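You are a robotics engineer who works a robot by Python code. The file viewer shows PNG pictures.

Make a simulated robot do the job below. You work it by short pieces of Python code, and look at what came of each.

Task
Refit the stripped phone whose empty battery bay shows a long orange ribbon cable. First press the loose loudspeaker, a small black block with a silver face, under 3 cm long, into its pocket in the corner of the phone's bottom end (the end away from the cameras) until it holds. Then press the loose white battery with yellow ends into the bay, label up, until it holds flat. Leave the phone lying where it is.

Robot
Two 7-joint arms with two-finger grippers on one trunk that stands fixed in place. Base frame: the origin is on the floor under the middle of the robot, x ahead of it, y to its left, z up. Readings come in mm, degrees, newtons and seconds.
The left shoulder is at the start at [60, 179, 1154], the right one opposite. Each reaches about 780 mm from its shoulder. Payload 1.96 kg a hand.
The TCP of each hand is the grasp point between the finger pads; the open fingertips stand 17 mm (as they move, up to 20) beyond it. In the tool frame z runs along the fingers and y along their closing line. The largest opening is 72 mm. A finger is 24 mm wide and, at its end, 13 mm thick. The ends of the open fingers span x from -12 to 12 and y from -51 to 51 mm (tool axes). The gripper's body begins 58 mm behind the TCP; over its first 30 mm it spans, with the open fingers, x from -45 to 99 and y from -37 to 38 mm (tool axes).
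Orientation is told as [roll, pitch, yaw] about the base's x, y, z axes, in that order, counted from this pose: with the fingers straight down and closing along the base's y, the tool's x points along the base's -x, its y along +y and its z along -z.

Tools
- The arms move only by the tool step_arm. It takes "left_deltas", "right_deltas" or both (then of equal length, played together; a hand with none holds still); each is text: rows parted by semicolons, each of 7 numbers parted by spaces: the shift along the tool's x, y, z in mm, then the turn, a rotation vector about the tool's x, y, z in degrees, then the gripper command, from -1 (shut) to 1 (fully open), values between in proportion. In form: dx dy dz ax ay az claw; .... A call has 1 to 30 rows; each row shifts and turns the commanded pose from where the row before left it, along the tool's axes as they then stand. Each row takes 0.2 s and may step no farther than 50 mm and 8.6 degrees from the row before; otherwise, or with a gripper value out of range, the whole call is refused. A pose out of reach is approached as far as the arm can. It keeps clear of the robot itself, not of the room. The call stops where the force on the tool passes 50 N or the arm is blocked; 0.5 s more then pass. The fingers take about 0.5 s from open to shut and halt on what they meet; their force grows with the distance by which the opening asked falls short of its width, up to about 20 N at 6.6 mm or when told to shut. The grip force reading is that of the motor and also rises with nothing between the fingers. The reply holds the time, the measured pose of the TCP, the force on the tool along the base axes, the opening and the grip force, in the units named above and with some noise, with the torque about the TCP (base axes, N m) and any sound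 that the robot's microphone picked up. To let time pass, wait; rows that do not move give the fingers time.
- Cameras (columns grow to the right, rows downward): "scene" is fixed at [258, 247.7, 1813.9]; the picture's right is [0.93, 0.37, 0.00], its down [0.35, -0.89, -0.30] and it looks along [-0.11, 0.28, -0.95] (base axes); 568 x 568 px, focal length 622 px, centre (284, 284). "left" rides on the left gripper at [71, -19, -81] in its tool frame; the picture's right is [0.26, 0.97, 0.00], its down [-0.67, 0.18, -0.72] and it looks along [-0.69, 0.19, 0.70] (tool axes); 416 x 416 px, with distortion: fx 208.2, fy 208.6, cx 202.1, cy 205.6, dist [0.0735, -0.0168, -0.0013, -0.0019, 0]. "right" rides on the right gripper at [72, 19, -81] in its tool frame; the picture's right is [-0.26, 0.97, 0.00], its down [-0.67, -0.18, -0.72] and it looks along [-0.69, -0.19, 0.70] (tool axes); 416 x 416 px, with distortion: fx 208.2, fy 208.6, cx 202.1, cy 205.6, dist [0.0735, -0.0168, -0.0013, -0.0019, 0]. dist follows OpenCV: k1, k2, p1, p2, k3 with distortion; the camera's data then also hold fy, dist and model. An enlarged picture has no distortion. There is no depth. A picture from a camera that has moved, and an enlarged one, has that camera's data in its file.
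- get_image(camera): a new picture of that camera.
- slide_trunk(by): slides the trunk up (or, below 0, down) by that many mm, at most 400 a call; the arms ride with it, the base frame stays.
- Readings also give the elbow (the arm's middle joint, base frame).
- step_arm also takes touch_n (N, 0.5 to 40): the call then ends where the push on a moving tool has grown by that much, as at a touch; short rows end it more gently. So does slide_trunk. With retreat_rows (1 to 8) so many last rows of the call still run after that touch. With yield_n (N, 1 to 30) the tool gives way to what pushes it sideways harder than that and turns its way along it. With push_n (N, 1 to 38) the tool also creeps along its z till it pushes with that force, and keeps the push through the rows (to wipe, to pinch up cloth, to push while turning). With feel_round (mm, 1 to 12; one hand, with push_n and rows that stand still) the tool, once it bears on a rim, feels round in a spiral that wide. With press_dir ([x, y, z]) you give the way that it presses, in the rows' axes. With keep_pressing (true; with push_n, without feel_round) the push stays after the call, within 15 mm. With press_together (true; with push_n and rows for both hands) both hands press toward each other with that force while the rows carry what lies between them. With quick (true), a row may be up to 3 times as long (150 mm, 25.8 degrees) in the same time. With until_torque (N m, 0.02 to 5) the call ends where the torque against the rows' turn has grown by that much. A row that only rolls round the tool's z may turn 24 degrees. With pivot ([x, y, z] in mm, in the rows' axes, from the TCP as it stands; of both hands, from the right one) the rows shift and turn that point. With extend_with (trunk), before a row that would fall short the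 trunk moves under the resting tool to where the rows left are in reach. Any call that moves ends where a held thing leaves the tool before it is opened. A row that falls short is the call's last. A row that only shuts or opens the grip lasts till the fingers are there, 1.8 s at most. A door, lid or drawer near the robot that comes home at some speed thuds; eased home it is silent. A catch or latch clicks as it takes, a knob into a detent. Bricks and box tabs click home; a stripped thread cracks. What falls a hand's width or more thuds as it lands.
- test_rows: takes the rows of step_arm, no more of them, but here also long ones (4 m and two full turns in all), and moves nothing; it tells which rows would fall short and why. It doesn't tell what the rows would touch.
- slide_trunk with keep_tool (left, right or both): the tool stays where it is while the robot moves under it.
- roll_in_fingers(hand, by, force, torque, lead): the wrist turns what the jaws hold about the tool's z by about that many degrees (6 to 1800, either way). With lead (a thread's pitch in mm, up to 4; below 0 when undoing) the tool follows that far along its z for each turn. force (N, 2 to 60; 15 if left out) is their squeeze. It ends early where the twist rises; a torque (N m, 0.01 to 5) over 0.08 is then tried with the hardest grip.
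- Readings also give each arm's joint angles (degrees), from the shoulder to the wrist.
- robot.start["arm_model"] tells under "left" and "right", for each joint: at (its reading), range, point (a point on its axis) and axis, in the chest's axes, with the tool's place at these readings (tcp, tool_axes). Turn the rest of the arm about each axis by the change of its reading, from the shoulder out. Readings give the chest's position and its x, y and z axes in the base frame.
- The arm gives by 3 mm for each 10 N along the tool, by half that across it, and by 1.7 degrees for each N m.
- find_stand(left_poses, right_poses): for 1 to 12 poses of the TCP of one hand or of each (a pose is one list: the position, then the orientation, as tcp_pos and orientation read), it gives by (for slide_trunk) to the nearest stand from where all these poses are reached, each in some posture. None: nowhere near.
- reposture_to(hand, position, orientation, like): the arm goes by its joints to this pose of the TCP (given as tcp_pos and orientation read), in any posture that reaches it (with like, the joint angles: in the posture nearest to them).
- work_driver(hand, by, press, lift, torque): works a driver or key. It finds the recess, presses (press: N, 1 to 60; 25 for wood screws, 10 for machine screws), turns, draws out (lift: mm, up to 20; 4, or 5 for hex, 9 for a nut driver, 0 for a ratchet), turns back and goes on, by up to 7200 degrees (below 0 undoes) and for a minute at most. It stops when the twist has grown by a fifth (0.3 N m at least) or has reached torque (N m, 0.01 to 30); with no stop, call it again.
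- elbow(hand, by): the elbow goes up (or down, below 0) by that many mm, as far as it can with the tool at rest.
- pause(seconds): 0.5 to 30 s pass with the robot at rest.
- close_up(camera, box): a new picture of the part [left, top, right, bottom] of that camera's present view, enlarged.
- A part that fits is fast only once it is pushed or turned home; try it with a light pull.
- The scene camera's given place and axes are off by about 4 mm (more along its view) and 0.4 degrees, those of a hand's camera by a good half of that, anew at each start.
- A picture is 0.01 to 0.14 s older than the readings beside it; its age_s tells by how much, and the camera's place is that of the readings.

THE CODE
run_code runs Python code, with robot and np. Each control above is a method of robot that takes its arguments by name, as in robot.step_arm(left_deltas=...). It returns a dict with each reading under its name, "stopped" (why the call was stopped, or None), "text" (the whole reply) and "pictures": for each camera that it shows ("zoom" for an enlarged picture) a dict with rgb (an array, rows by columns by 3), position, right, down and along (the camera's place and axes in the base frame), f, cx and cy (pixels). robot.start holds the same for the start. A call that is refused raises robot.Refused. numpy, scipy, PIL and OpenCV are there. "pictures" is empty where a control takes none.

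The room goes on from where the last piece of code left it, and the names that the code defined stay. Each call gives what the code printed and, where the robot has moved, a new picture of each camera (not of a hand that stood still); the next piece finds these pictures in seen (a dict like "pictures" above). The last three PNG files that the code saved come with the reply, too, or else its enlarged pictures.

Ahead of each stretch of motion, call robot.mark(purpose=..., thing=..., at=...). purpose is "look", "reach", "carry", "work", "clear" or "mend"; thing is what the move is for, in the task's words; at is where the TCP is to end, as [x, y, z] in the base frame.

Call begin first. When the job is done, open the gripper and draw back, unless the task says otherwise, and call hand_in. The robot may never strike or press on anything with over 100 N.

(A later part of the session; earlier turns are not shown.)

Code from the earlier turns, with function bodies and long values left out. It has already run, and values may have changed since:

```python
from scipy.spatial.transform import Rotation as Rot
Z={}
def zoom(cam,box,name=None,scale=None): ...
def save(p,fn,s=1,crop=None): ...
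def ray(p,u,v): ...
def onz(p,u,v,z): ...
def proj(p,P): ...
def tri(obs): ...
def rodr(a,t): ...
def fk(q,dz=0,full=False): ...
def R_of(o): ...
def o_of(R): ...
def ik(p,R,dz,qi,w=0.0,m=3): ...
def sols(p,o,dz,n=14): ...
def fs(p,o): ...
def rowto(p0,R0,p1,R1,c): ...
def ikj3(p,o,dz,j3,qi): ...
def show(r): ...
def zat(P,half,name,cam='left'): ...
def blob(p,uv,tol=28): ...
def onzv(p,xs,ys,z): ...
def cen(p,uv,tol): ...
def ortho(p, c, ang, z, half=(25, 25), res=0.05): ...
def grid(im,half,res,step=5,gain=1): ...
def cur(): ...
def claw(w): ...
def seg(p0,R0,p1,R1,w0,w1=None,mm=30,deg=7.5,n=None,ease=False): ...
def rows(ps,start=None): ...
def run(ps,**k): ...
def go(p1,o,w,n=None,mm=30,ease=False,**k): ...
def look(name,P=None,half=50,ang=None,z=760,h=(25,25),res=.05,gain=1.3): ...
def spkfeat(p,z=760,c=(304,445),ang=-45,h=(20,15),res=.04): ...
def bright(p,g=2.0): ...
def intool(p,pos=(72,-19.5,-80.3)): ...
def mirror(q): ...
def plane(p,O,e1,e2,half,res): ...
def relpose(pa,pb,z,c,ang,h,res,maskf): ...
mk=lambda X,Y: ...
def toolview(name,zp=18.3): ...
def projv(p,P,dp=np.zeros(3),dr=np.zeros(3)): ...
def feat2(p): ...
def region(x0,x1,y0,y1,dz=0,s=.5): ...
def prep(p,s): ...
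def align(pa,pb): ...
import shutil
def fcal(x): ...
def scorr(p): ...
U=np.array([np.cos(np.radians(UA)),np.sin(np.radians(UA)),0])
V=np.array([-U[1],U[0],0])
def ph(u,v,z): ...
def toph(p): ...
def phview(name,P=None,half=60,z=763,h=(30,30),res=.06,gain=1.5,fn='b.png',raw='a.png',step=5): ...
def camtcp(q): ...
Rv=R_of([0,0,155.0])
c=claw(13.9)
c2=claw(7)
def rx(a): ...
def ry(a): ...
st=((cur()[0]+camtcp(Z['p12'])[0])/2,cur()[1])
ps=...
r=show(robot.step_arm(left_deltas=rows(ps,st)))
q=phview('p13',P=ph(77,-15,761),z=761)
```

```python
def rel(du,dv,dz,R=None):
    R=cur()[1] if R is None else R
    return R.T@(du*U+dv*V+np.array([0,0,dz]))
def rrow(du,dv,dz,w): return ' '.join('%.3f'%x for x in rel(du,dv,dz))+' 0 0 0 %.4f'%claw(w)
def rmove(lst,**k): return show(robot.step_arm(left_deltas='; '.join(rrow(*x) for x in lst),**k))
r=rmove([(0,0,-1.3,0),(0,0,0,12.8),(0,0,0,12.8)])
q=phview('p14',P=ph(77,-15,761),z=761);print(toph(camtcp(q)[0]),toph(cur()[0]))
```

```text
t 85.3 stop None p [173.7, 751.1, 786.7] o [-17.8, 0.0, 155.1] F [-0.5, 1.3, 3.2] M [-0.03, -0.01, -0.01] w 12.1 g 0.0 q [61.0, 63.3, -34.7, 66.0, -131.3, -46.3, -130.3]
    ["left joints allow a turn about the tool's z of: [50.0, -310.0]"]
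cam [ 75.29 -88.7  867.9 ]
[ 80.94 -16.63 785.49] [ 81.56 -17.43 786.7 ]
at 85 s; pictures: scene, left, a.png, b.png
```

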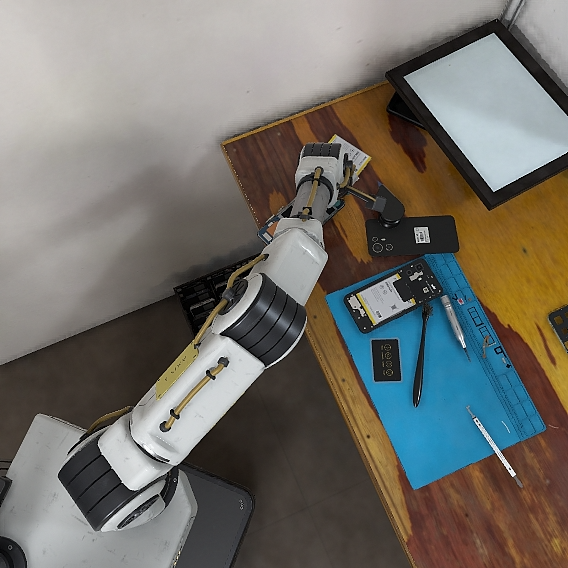

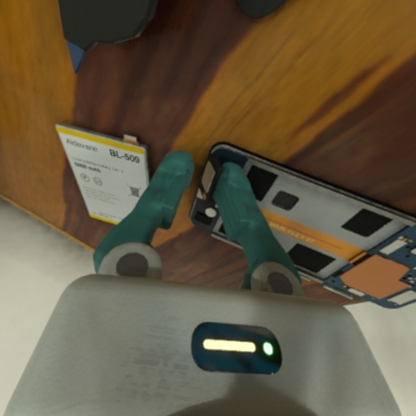

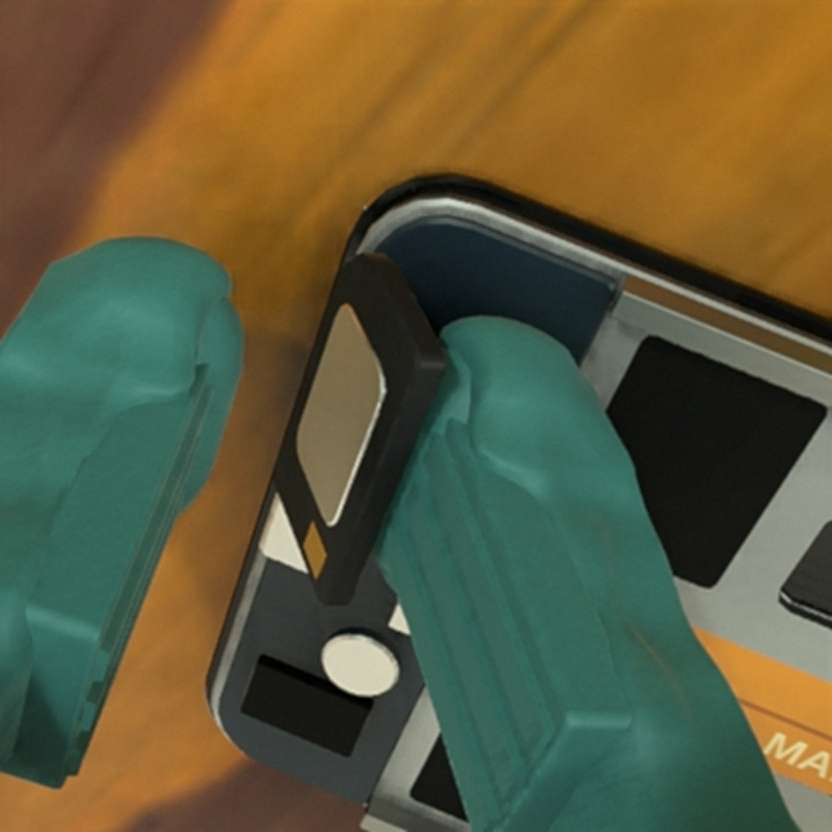

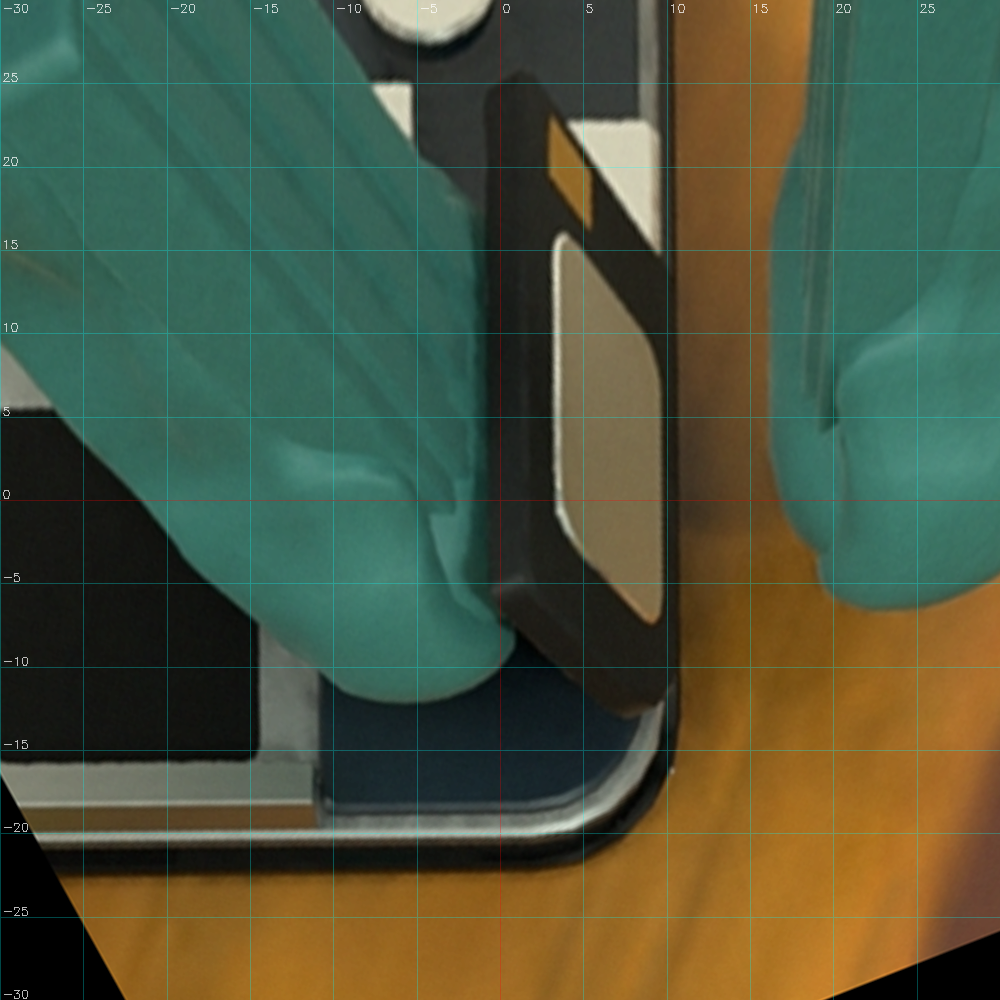

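```python
robot.mark(purpose='carry',thing='loudspeaker',at=[float(x) for x in ph(70,-16.8,787)])
r=rmove([(0,0,2.0,12.8),(-2,0,0,12.8),(-3,0,0,12.8),(-3,0,0,12.8),(-3,0,0,12.8)])
q=phview('p15',P=ph(77,-15,761),z=761);print(toph(camtcp(q)[0]),toph(cur()[0]))
```

```text
t 86.7 stop None p [168.3, 741.0, 786.5] o [-17.8, 0.0, 155.2] F [0.1, 0.4, 0.0] M [0.01, -0.01, -0.01] w 12.8 g 0.2 q [60.3, 60.8, -34.4, 70.6, -130.8, -44.5, -132.5]
    ["left joints allow a turn about the tool's z of: [50.0, -310.0]"]
cam [ 64.4  -86.14 868.3 ]
[ 70.19 -14.08 785.9 ] [ 70.13 -16.78 786.5 ]
at 87 s; pictures: scene, left, a.png, b.png
```

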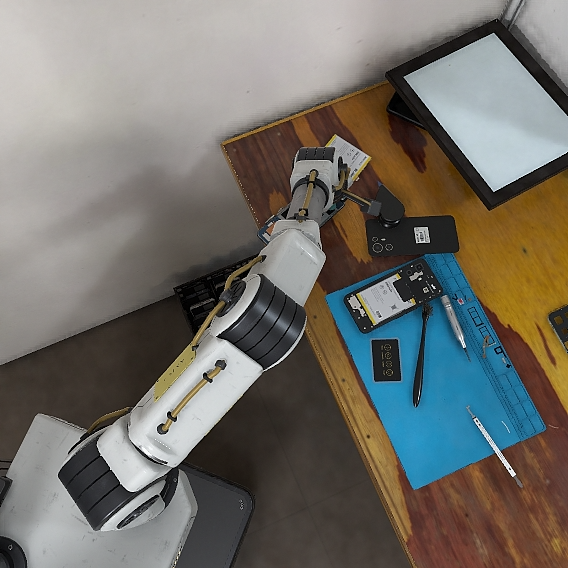

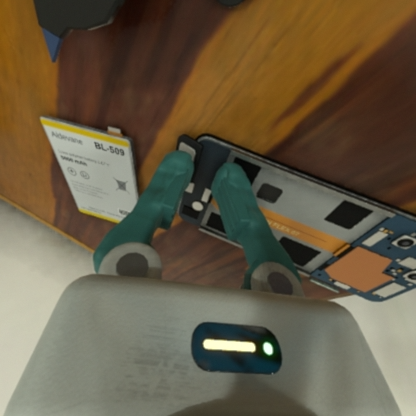

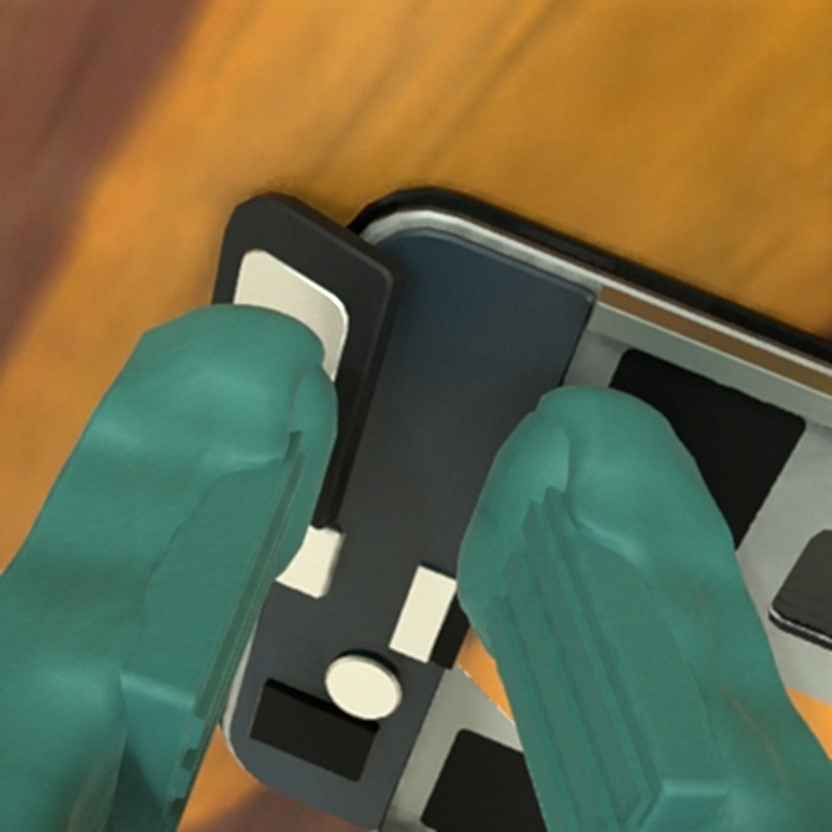

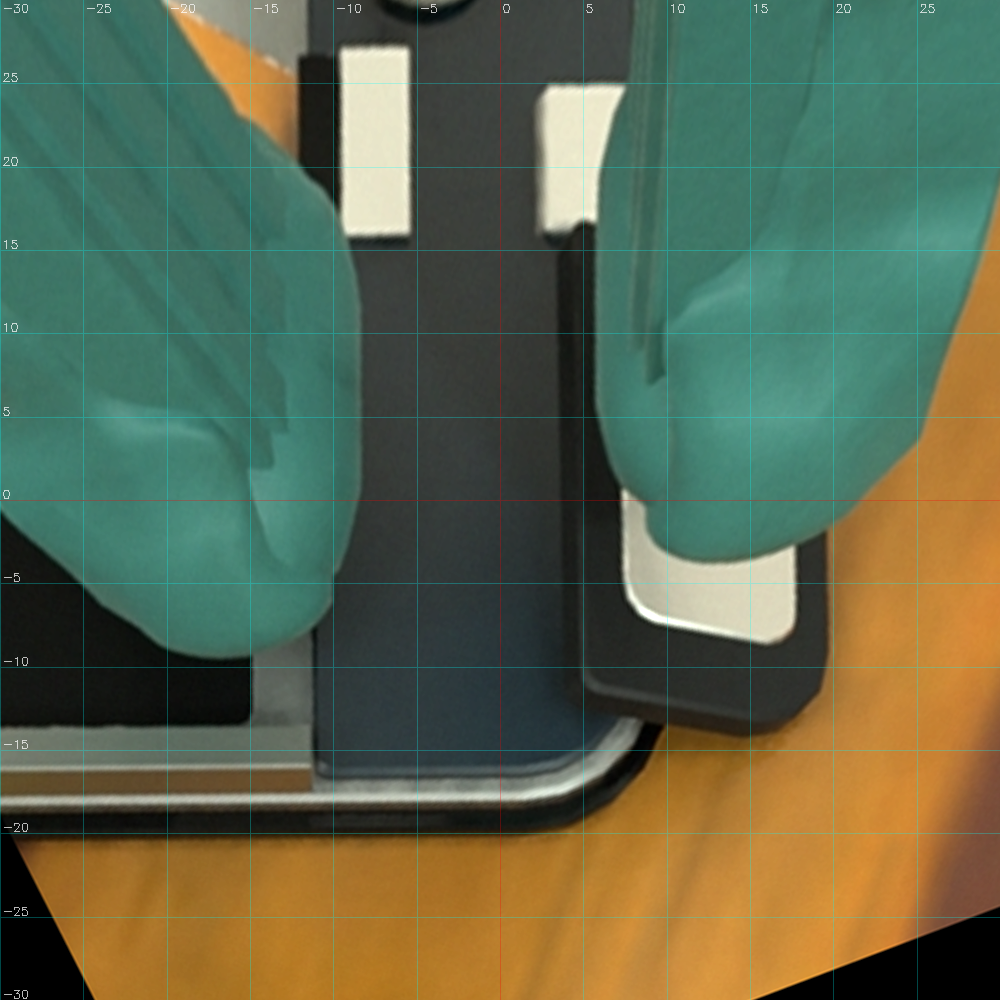

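```python
robot.mark(purpose='mend',thing='loudspeaker',at=[float(x) for x in ph(80,-16.8,789)])
r=rmove([(0.5,0,6,12.8),(10,-0.7,2.5,12.8),(10,-0.7,-1,12.8),(2.6,-0.2,-2.5,12.8)])
r=rmove([(0,0,-0.6,12.8)]*10,touch_n=1.2)
q=phview('p16',P=ph(77,-15,761),z=761);print(toph(camtcp(q)[0]),toph(cur()[0]))
```

```text
t 87.8 stop None p [177.7, 761.0, 790.8] o [-18.1, -0.1, 155.1] F [0.3, -0.2, -1.1] M [0.0, 0.0, 0.03] w 12.8 g 0.0 q [61.4, 64.9, -35.5, 61.9, -131.5, -48.1, -128.3]
    ["left joints allow a turn about the tool's z of: [50.0, -300.0]"]
t 89.6 stop stopped in row 6 (left hand): the force on the tool changed by as much as was asked; the commanded pose now lies on the row's line, as far along as the tool got p [179.6, 760.7, 789.6] o [-18.1, -0.1, 155.1] F [0.1, -0.8, 0.6] M [0.0, -0.03, 0.0] w 12.8 g 0.0 q [61.3, 65.0, -35.4, 62.1, -131.3, -47.8, -128.5]
    ["left joints allow a turn about the tool's z of: [50.0, -300.0]", "stopped in row 6 (left hand): the force on the tool changed by as much as was asked; the commanded pose now lies on the row's line, as far along as the tool got"]
cam [ 84.57 -89.46 869.8 ]
[ 90.85 -17.46 787.38] [ 92.75 -18.74 789.6 ]
at 90 s; pictures: scene, left, a.png, b.png
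```

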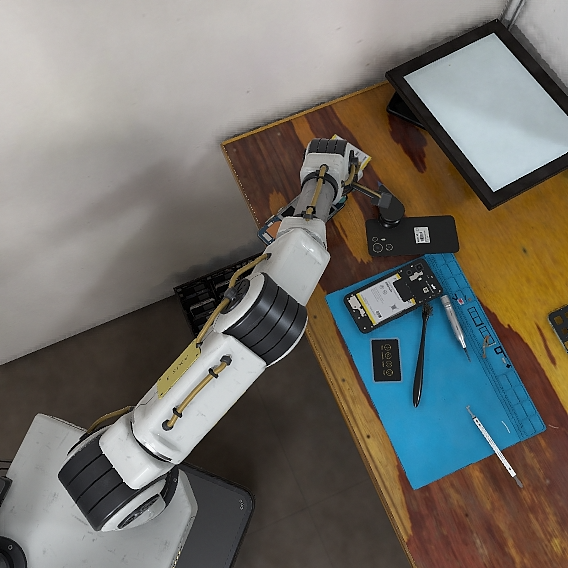

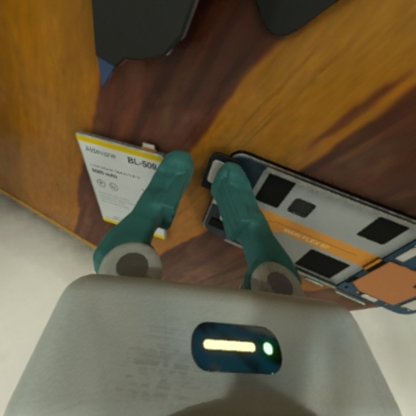

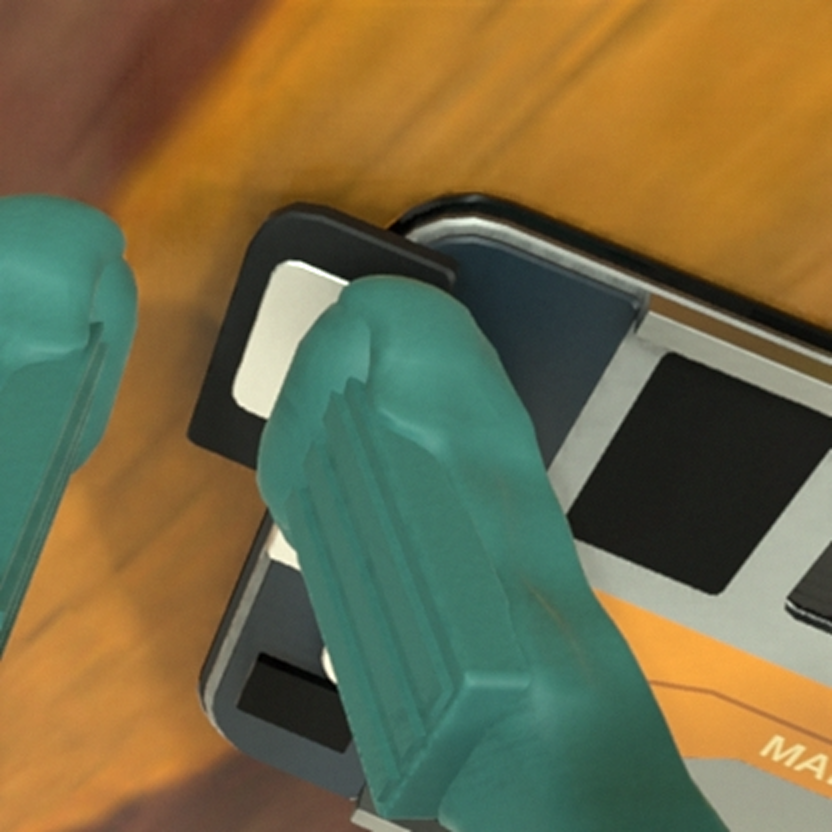

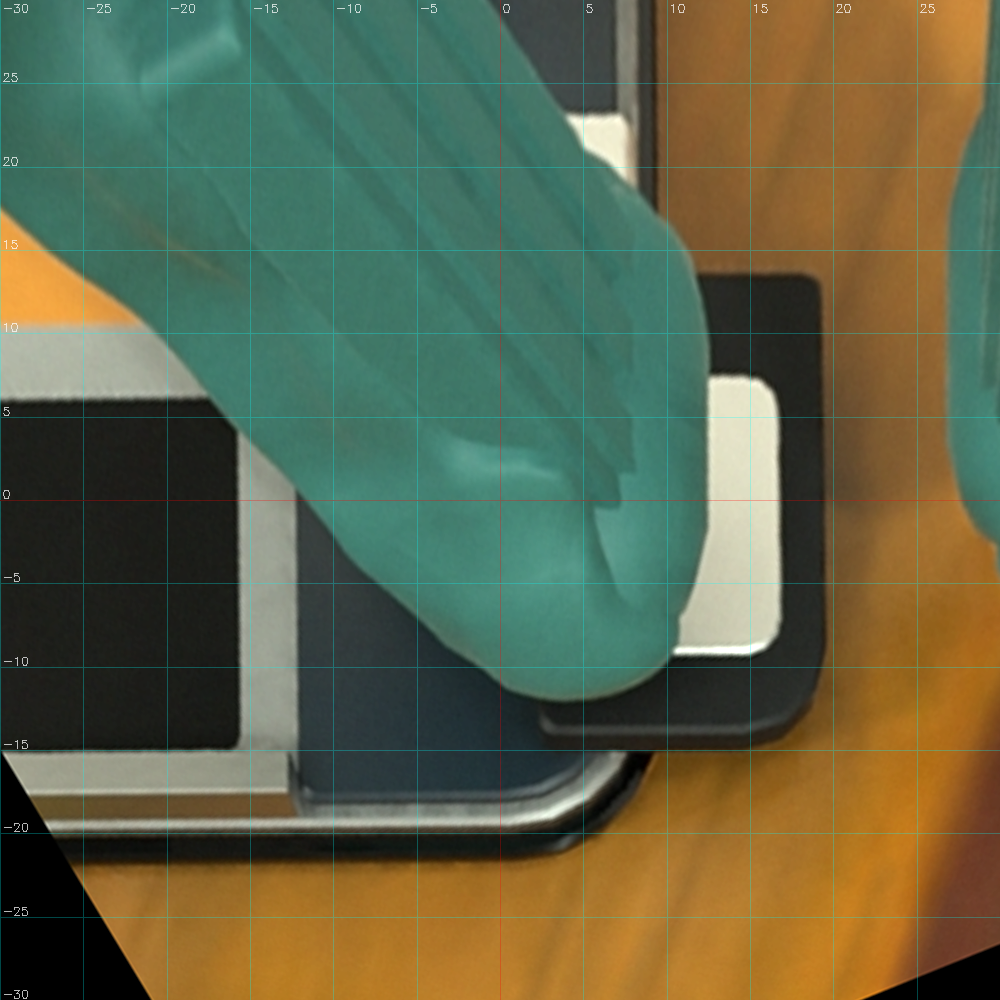

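```python
robot.mark(purpose='work',thing='loudspeaker',at=[float(x) for x in ph(79,-19.5,788.5)])
r=rmove([(0,0,-0.4,12.8),(-1,-.1,0,12.8)]+[(-2.03,-.27,0,12.8)]*6)
q=phview('p17',P=ph(77,-15,761),z=761);print(toph(camtcp(q)[0]),toph(cur()[0]))
```

```text
t 91.5 stop None p [175.7, 748.8, 789.2] o [-18.2, -0.1, 155.2] F [0.0, -0.4, 1.5] M [0.0, 0.02, -0.01] w 12.8 g 0.0 q [60.1, 62.3, -35.0, 67.6, -130.7, -45.6, -130.8]
    ["left joints allow a turn about the tool's z of: [50.0, -310.0]"]
cam [ 72.65 -90.14 871.  ]
[ 78.88 -18.09 788.62] [ 80.32 -20.21 789.2 ]
at 92 s; pictures: scene, left, a.png, b.png
```

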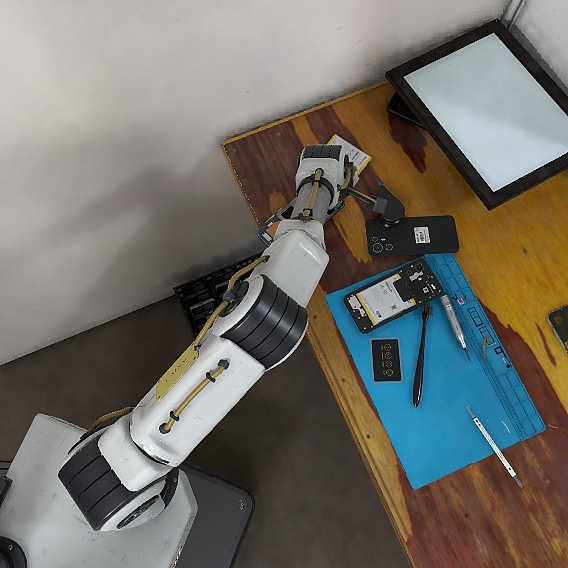

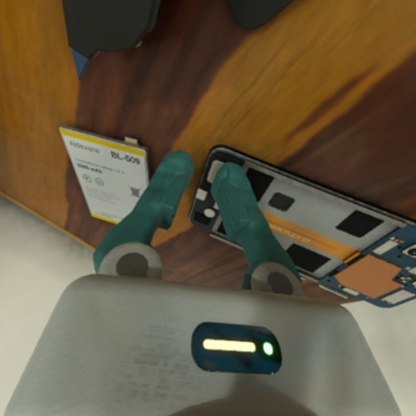

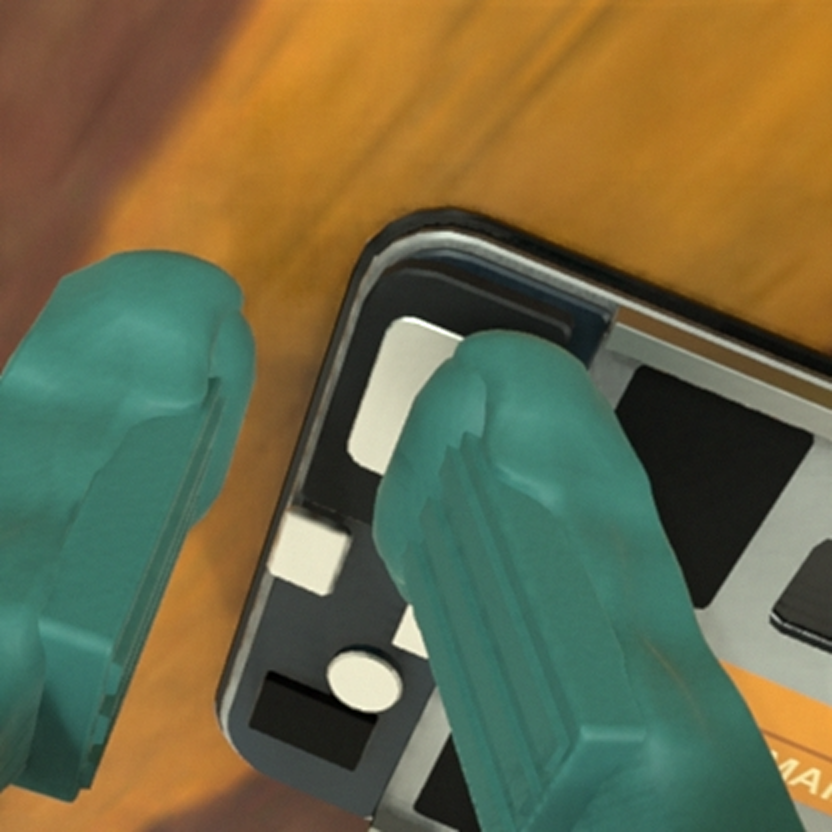

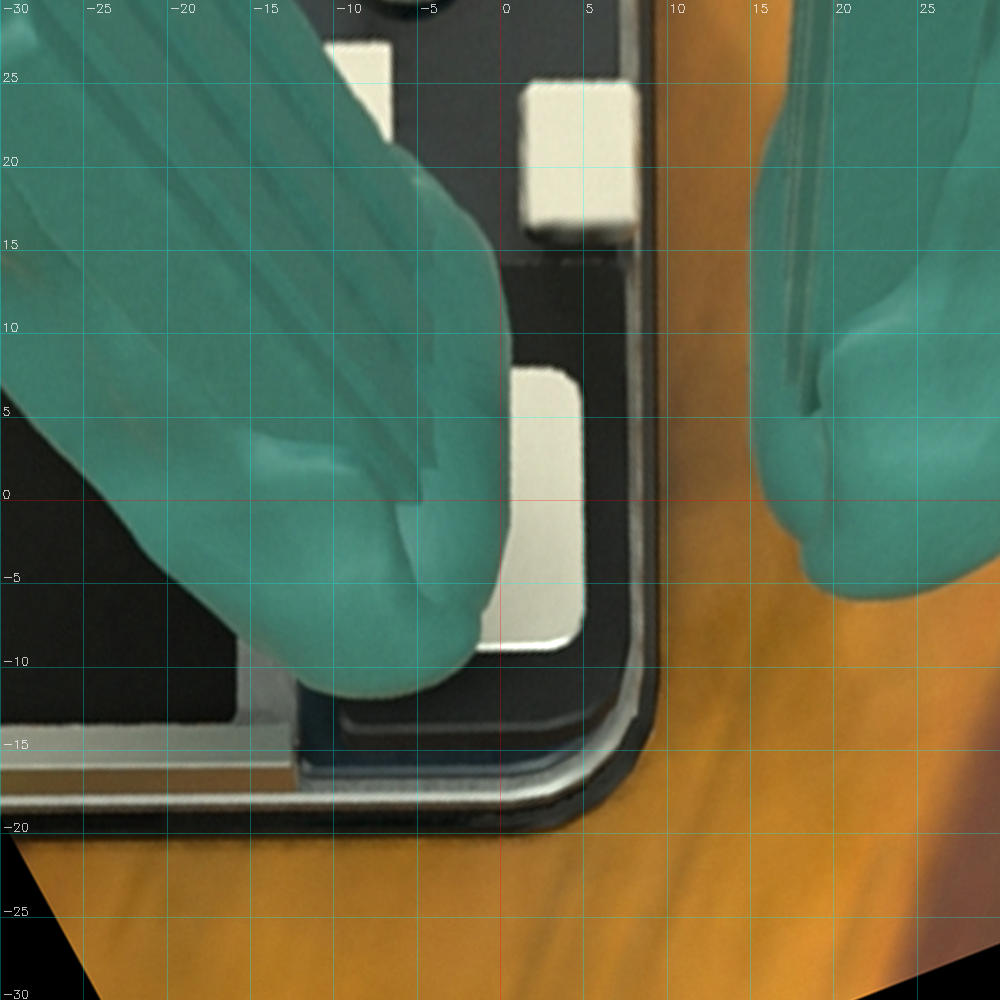

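```python
r=rmove([(-.7,-.5,0,12.8),(-.6,-.45,0,12.8),(0,0,2,12.8),(3.2,0,0.3,12.8),(3.2,0,-0.5,12.8)])
q=phview('p18',P=ph(77,-15,761),z=761,half=45,h=(22,24),res=.045,gain=2.2);print(toph(camtcp(q)[0]),toph(cur()[0]))
```

```text
t 92.8 stop None p [177.0, 752.0, 788.9] o [-18.1, -0.1, 155.1] F [0.3, 1.1, -0.3] M [-0.02, -0.04, 0.01] w 12.8 g 0.0 q [60.2, 63.1, -35.3, 65.9, -131.0, -46.5, -129.9]
    ["left joints allow a turn about the tool's z of: [50.0, -310.0]", 'heard: snap']
cam [ 78.58 -92.24 871.6 ]
[ 84.89 -20.13 789.28] [ 83.77 -20.04 788.9 ]
at 93 s; pictures: scene, left, a.png, b.png
```

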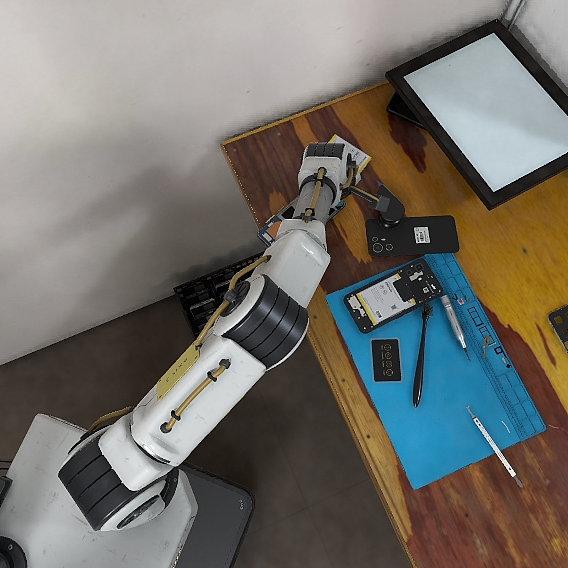

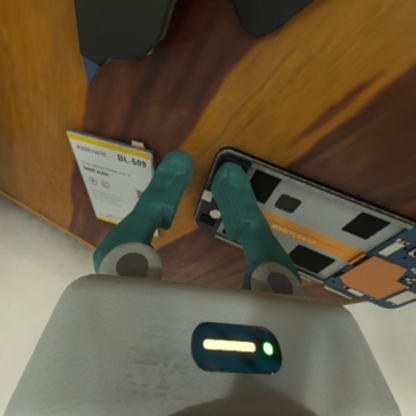

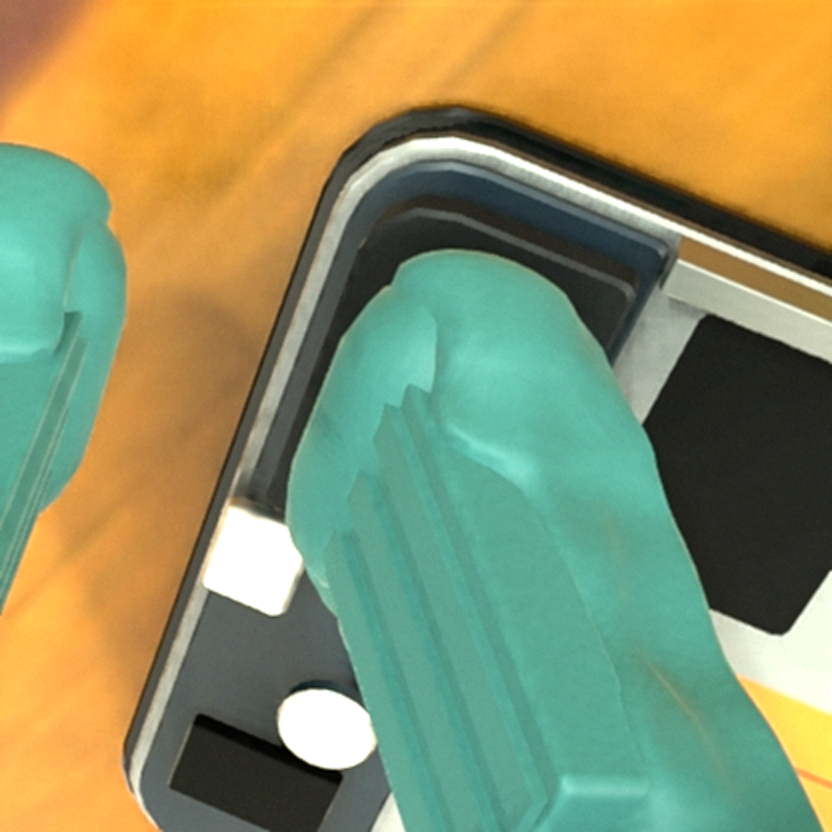

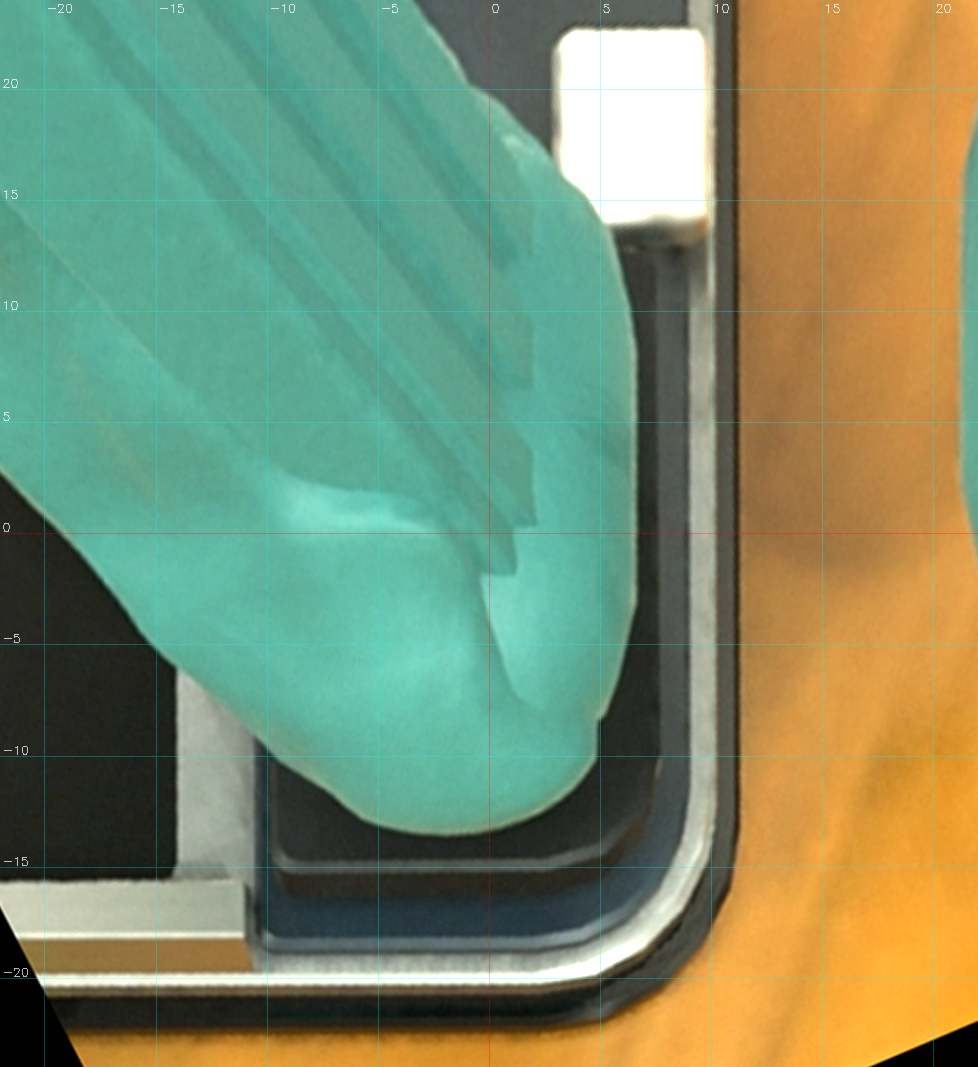

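```python
robot.mark(purpose='work',thing='loudspeaker',at=[float(x) for x in ph(84,-19,788)])
r=rmove([(0,0.8,-1,12.8),(0,0,-1,12.8),(0,0,-1,12.8),(0,0,-1,12.8),(0,0,-1,12.8),(0,0,0,12.8),(0,0,0,12.8),(0,0,0,12.8)])
q=phview('p19',P=ph(77,-15,761),z=761,half=45,h=(22,24),res=.045,gain=2.2,raw=None,fn='a.png');print(toph(camtcp(q)[0]),toph(cur()[0]))
back=max(0,(r['left_force'][2]-2.5)*0.3)
r=rmove([(0,0,back,12.8),(-1,0,0,12.8),(-1.2,0,0,12.8),(-1,0,0,12.8)])
q=phview('p20',P=ph(77,-15,761),z=761,half=45,h=(22,24),res=.045,gain=2.2,raw=None);print(toph(camtcp(q)[0]),toph(cur()[0]))
```

```text
t 94.5 stop None p [177.6, 752.2, 788.1] o [-18.2, -0.2, 155.1] F [0.0, -0.7, 8.9] M [-0.06, 0.05, 0.01] w 12.0 g 0.0 q [60.4, 63.7, -35.3, 65.2, -130.8, -46.4, -129.8]
    ["left joints allow a turn about the tool's z of: [50.0, -310.0]"]
cam [ 79.13 -91.99 869.8 ]
[ 85.48 -19.92 787.45] [ 84.2 -20.5 788.1]
t 95.6 stop None p [177.9, 751.3, 788.8] o [-18.2, -0.1, 155.2] F [0.8, 2.0, 4.9] M [-0.02, 0.0, 0.02] w 12.0 g 0.1 q [60.3, 62.9, -35.1, 66.6, -130.5, -45.9, -130.5]
    ["left joints allow a turn about the tool's z of: [50.0, -310.0]"]
cam [ 75.9  -90.73 870.9 ]
[ 82.62 -18.52 788.7 ] [ 83.51 -21.16 788.8 ]
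at 96 s; pictures: scene, a.png, b.png
```

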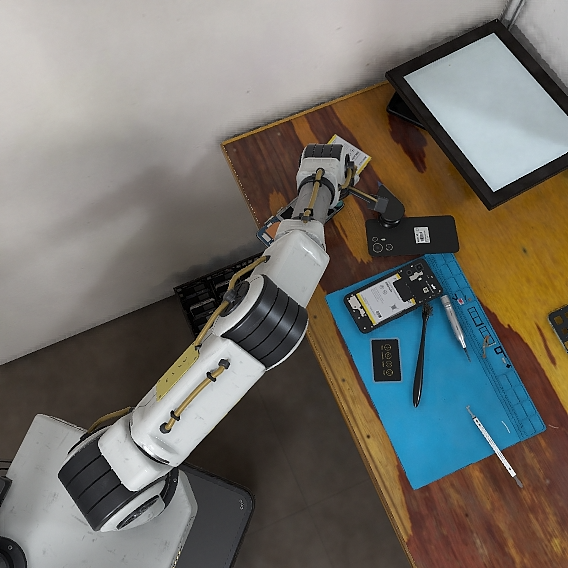

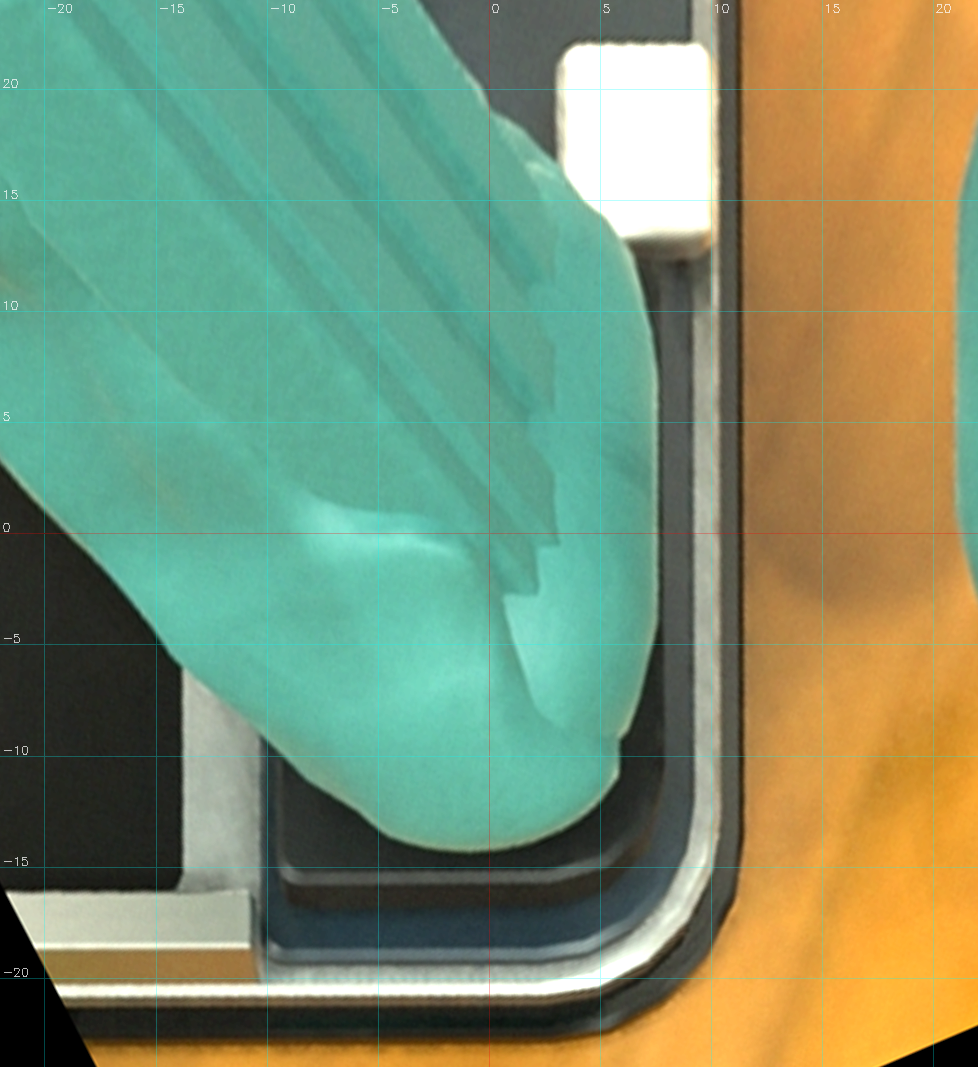

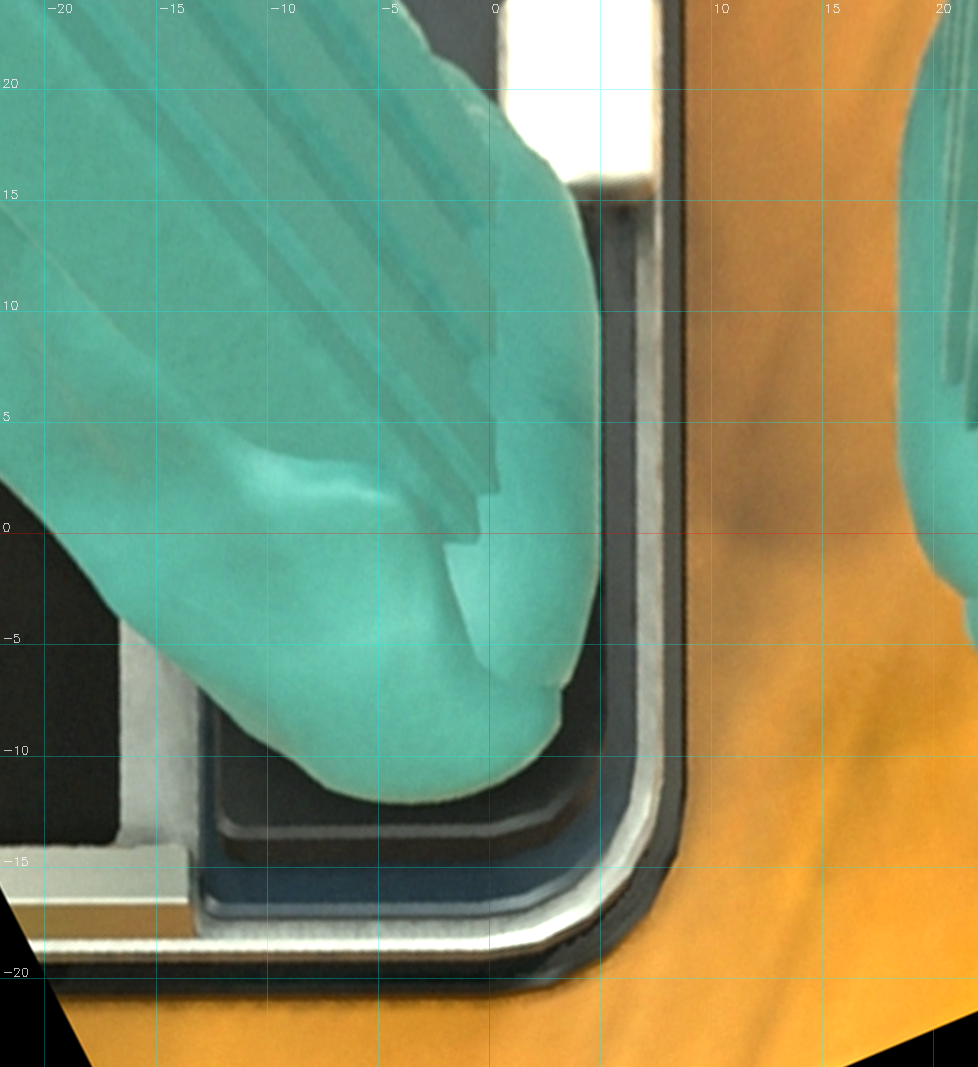

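```python
pm=zoom('scene',[340,0,568,228],'mon');save(pm,'a.png',1.6)
save(robot.start['pictures']['left']['rgb'][130:330,280:416],'b.png',5)
save(Z['p1_full'],'c.png',2.2)
```

```text
at 96 s; pictures: a.png, b.png, c.png
```

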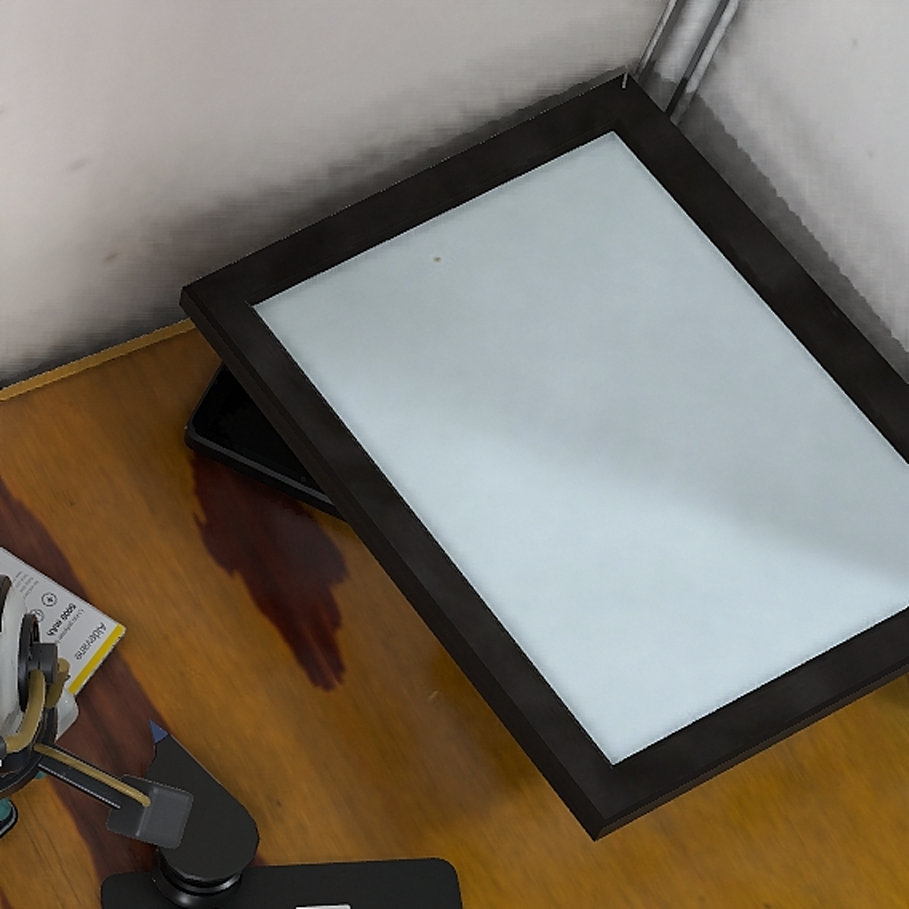

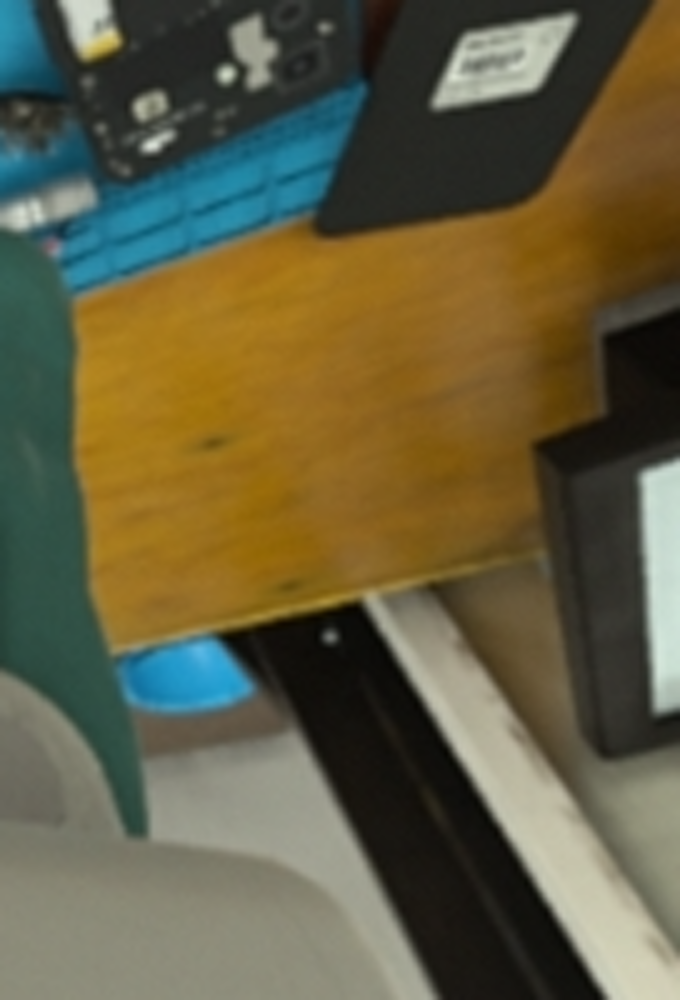

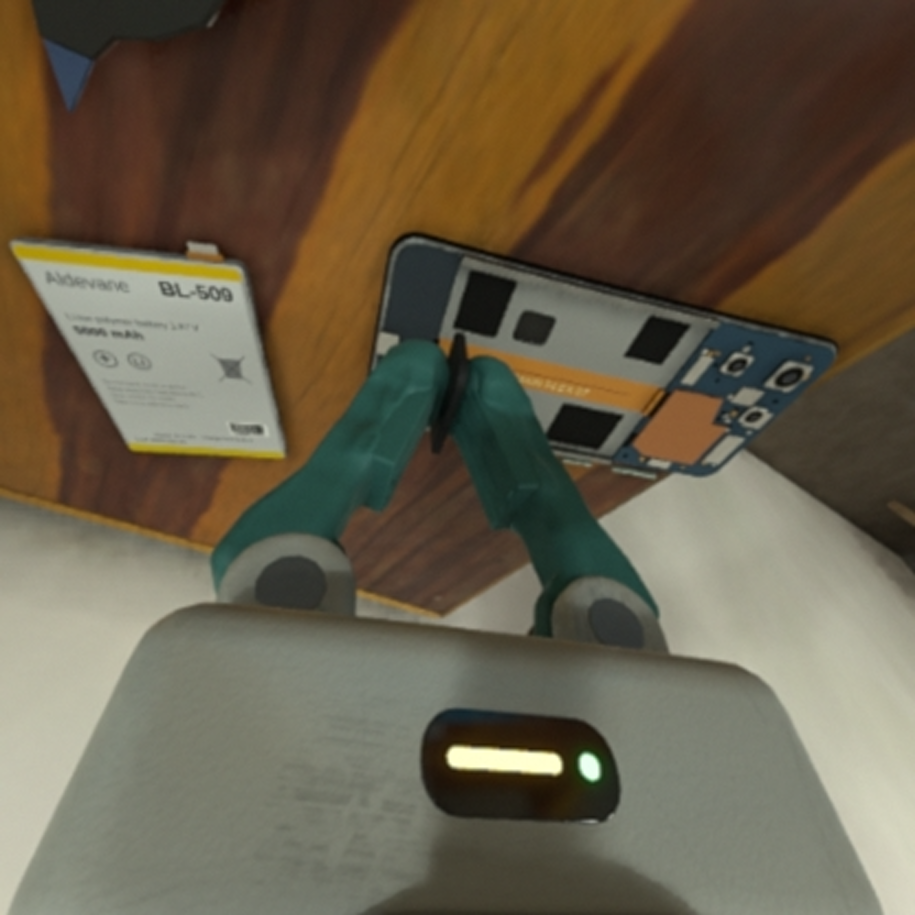

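```python
Mc=scorr(pm);L0=robot.start['pictures']['left'];S0=scorr(robot.start['pictures']['scene'])
D,e=tri([(Mc,603/1.6,822/1.6),(L0,280+556/5,130+474/5)]);print('D',D,e,'A',onz(Mc,183/1.6,290/1.6,D[2]))
print('tip',tri([(Mc,152/1.6,720/1.6),(Z['p1_full'],70/2.2,110/2.2)]))
W0=onz(S0,222,145,757);W1=onz(S0,388,81,757);E1=onz(S0,412,566,757);print(W0,W1,E1)
wd=(W1-W0)/np.linalg.norm(W1-W0);wn=np.array([-wd[1],wd[0],0]);print('battery to wall',(np.array([154,836,757])-W0)@wn)
BC=np.array([154.2,836.4,762.])
def Rt(dirn,t): return R_of([0,t,dirn-180])
def tcp_for(C,dirn,t,w=66,h=0):
    R=Rt(dirn,t);zc=13.2-((w/2+7-24.5)**2)/(2*63)
    return np.array(C)+[0,0,6.8+h]-R@np.array([-5.3,0,zc])
p,R=cur()
def path1():
    ps=[(p+[0,0,12],R,20)]
    pa=ps[0][0];pb_=tcp_for(BC,110,36,h=16);N=19
    for i in range(1,N+1):
        s_=i/N;e=s_**2*(3-2*s_);e2_=s_**3*(4-3*s_)
        # heading turns about the vertical while the lean stays away from the robot
        lean=18.2+(36-18.2)*e;ld=65.1+(110-65.1)*e;yaw=155.1+(290-155.1)*s_
        ax=np.array([np.sin(np.radians(ld)),-np.cos(np.radians(ld)),0])
        Ri=Rot.from_rotvec(ax*np.radians(lean)).as_matrix()@R_of([0,0,yaw])
        q=pa+(pb_-pa)*e2_;q[2]+=24*np.sin(np.pi*s_**.6)
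        ps.append((q,Ri,66))
    return ps
ps=path1()
box=np.array([[x,y,z] for x in(-45,99) for y in(-45,45) for z in(-58,-100)])
for q,Ri,w in ps[::2]+ps[-1:]:
    B_=q+box@Ri.T;print(q.round(0),o_of(Ri).round(0),'wall',((B_-W0)@wn).max().round(0),'zmin',B_[:,2].min().round(0))
BC2=BC+[3,-6,0]
turn=[(tcp_for(BC+(BC2-BC)*s_,110-62*s_,36),Rt(110-62*s_,36),66) for s_ in np.linspace(0,1,5)]
rest=[(tcp_for(BC2,75,34,72,h=15),Rt(75,34),72),(tcp_for(BC2,103,32,72,h=-5),Rt(103,32),72),(tcp_for(BC2,103,32,72,h=15),Rt(103,32),72),(tcp_for(ph(20,2.5,762),65,32,62,h=0),Rt(65,32),62)]
print(robot.test_rows(left_deltas=rows(ps+turn+rest))['text'])
```

```text
D [429.43 795.53 844.08] [np.float64(1.1684081579792538), np.float64(1.1684081579791574)] A [175.53 984.13 844.08]
tip (array([230.01, 808.38, 773.32]), [np.float64(1.381684294433018), np.float64(1.3816842944330576)])
[-72.46 779.4  757.  ] [ 178.09 1033.36  757.  ] [495.08 206.28 757.  ]
battery to wall -121.46218337268901
[178. 751. 801.] [-18.  -0. 155.] wall -147.0 zmin 842.0
[178. 752. 818.] [-18.   4. 169.] wall -143.0 zmin 856.0
[177. 754. 823.] [ -19.    8. -178.] wall -141.0 zmin 857.0
[176. 759. 824.] [ -19.   12. -164.] wall -142.0 zmin 854.0
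[173. 768. 823.] [ -20.   16. -151.] wall -144.0 zmin 849.0
[170. 781. 820.] [ -20.   20. -137.] wall -146.0 zmin 841.0
[166. 795. 815.] [ -19.   24. -124.] wall -124.0 zmin 833.0
[162. 811. 810.] [ -17.   29. -110.] wall -98.0 zmin 826.0
[158. 824. 805.] [-12.  33. -95.] wall -78.0 zmin 820.0
[155. 833. 800.] [ -5.  36. -79.] wall -65.0 zmin 817.0
[155. 834. 797.] [  0.  36. -70.] wall -63.0 zmin 818.0
every row is in reach
at 96 s; pictures: scene
```

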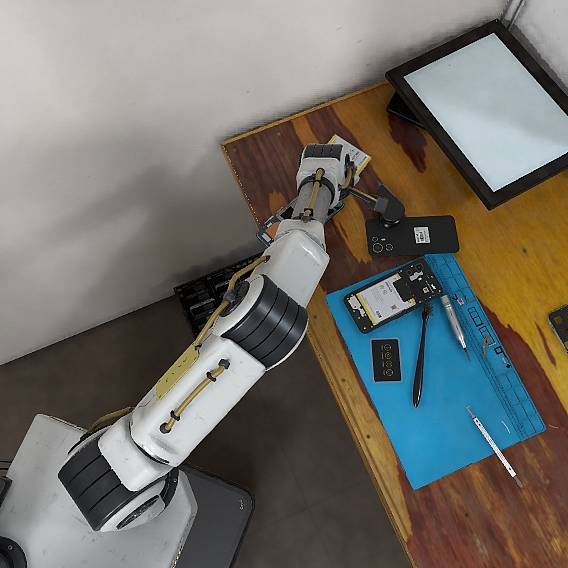

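```python
robot.mark(purpose='reach',thing='battery',at=[float(x) for x in tcp_for(BC,110,36)])
r=run(ps)
def batview(name,C,ang,z=762,half=110,h=(60,50),res=.11,gain=1.2,fn='b.png',raw=None):
    q=zat(np.array([C[0],C[1],z]),half,name)
    if raw: save(bright(q,gain),raw,2.4)
    save(grid(ortho(q,C,ang,z,h,res),h,res,gain=gain,step=10),fn);t_=camtcp(q);print('camtcp',t_[0],o_of(t_[1]),'cam',q['position']);return q
batview('b1',BC,-15,raw='a.png');
```

```text
t 100.1 stop None p [153.5, 832.7, 793.0] o [0.1, 35.8, -69.9] F [0.8, -0.3, 0.0] M [0.0, -0.02, 0.01] w 66.5 g 0.0 q [54.4, 86.9, -70.0, 44.1, -118.2, -44.0, 19.7]
    ["left joints allow a turn about the tool's z of: [200.0, -150.0]"]
camtcp [153.85 832.49 792.68] [  0.1   35.83 -69.91] cam [131.4 836.4 899.9]
at 100 s; pictures: scene, left, a.png, b.png
```

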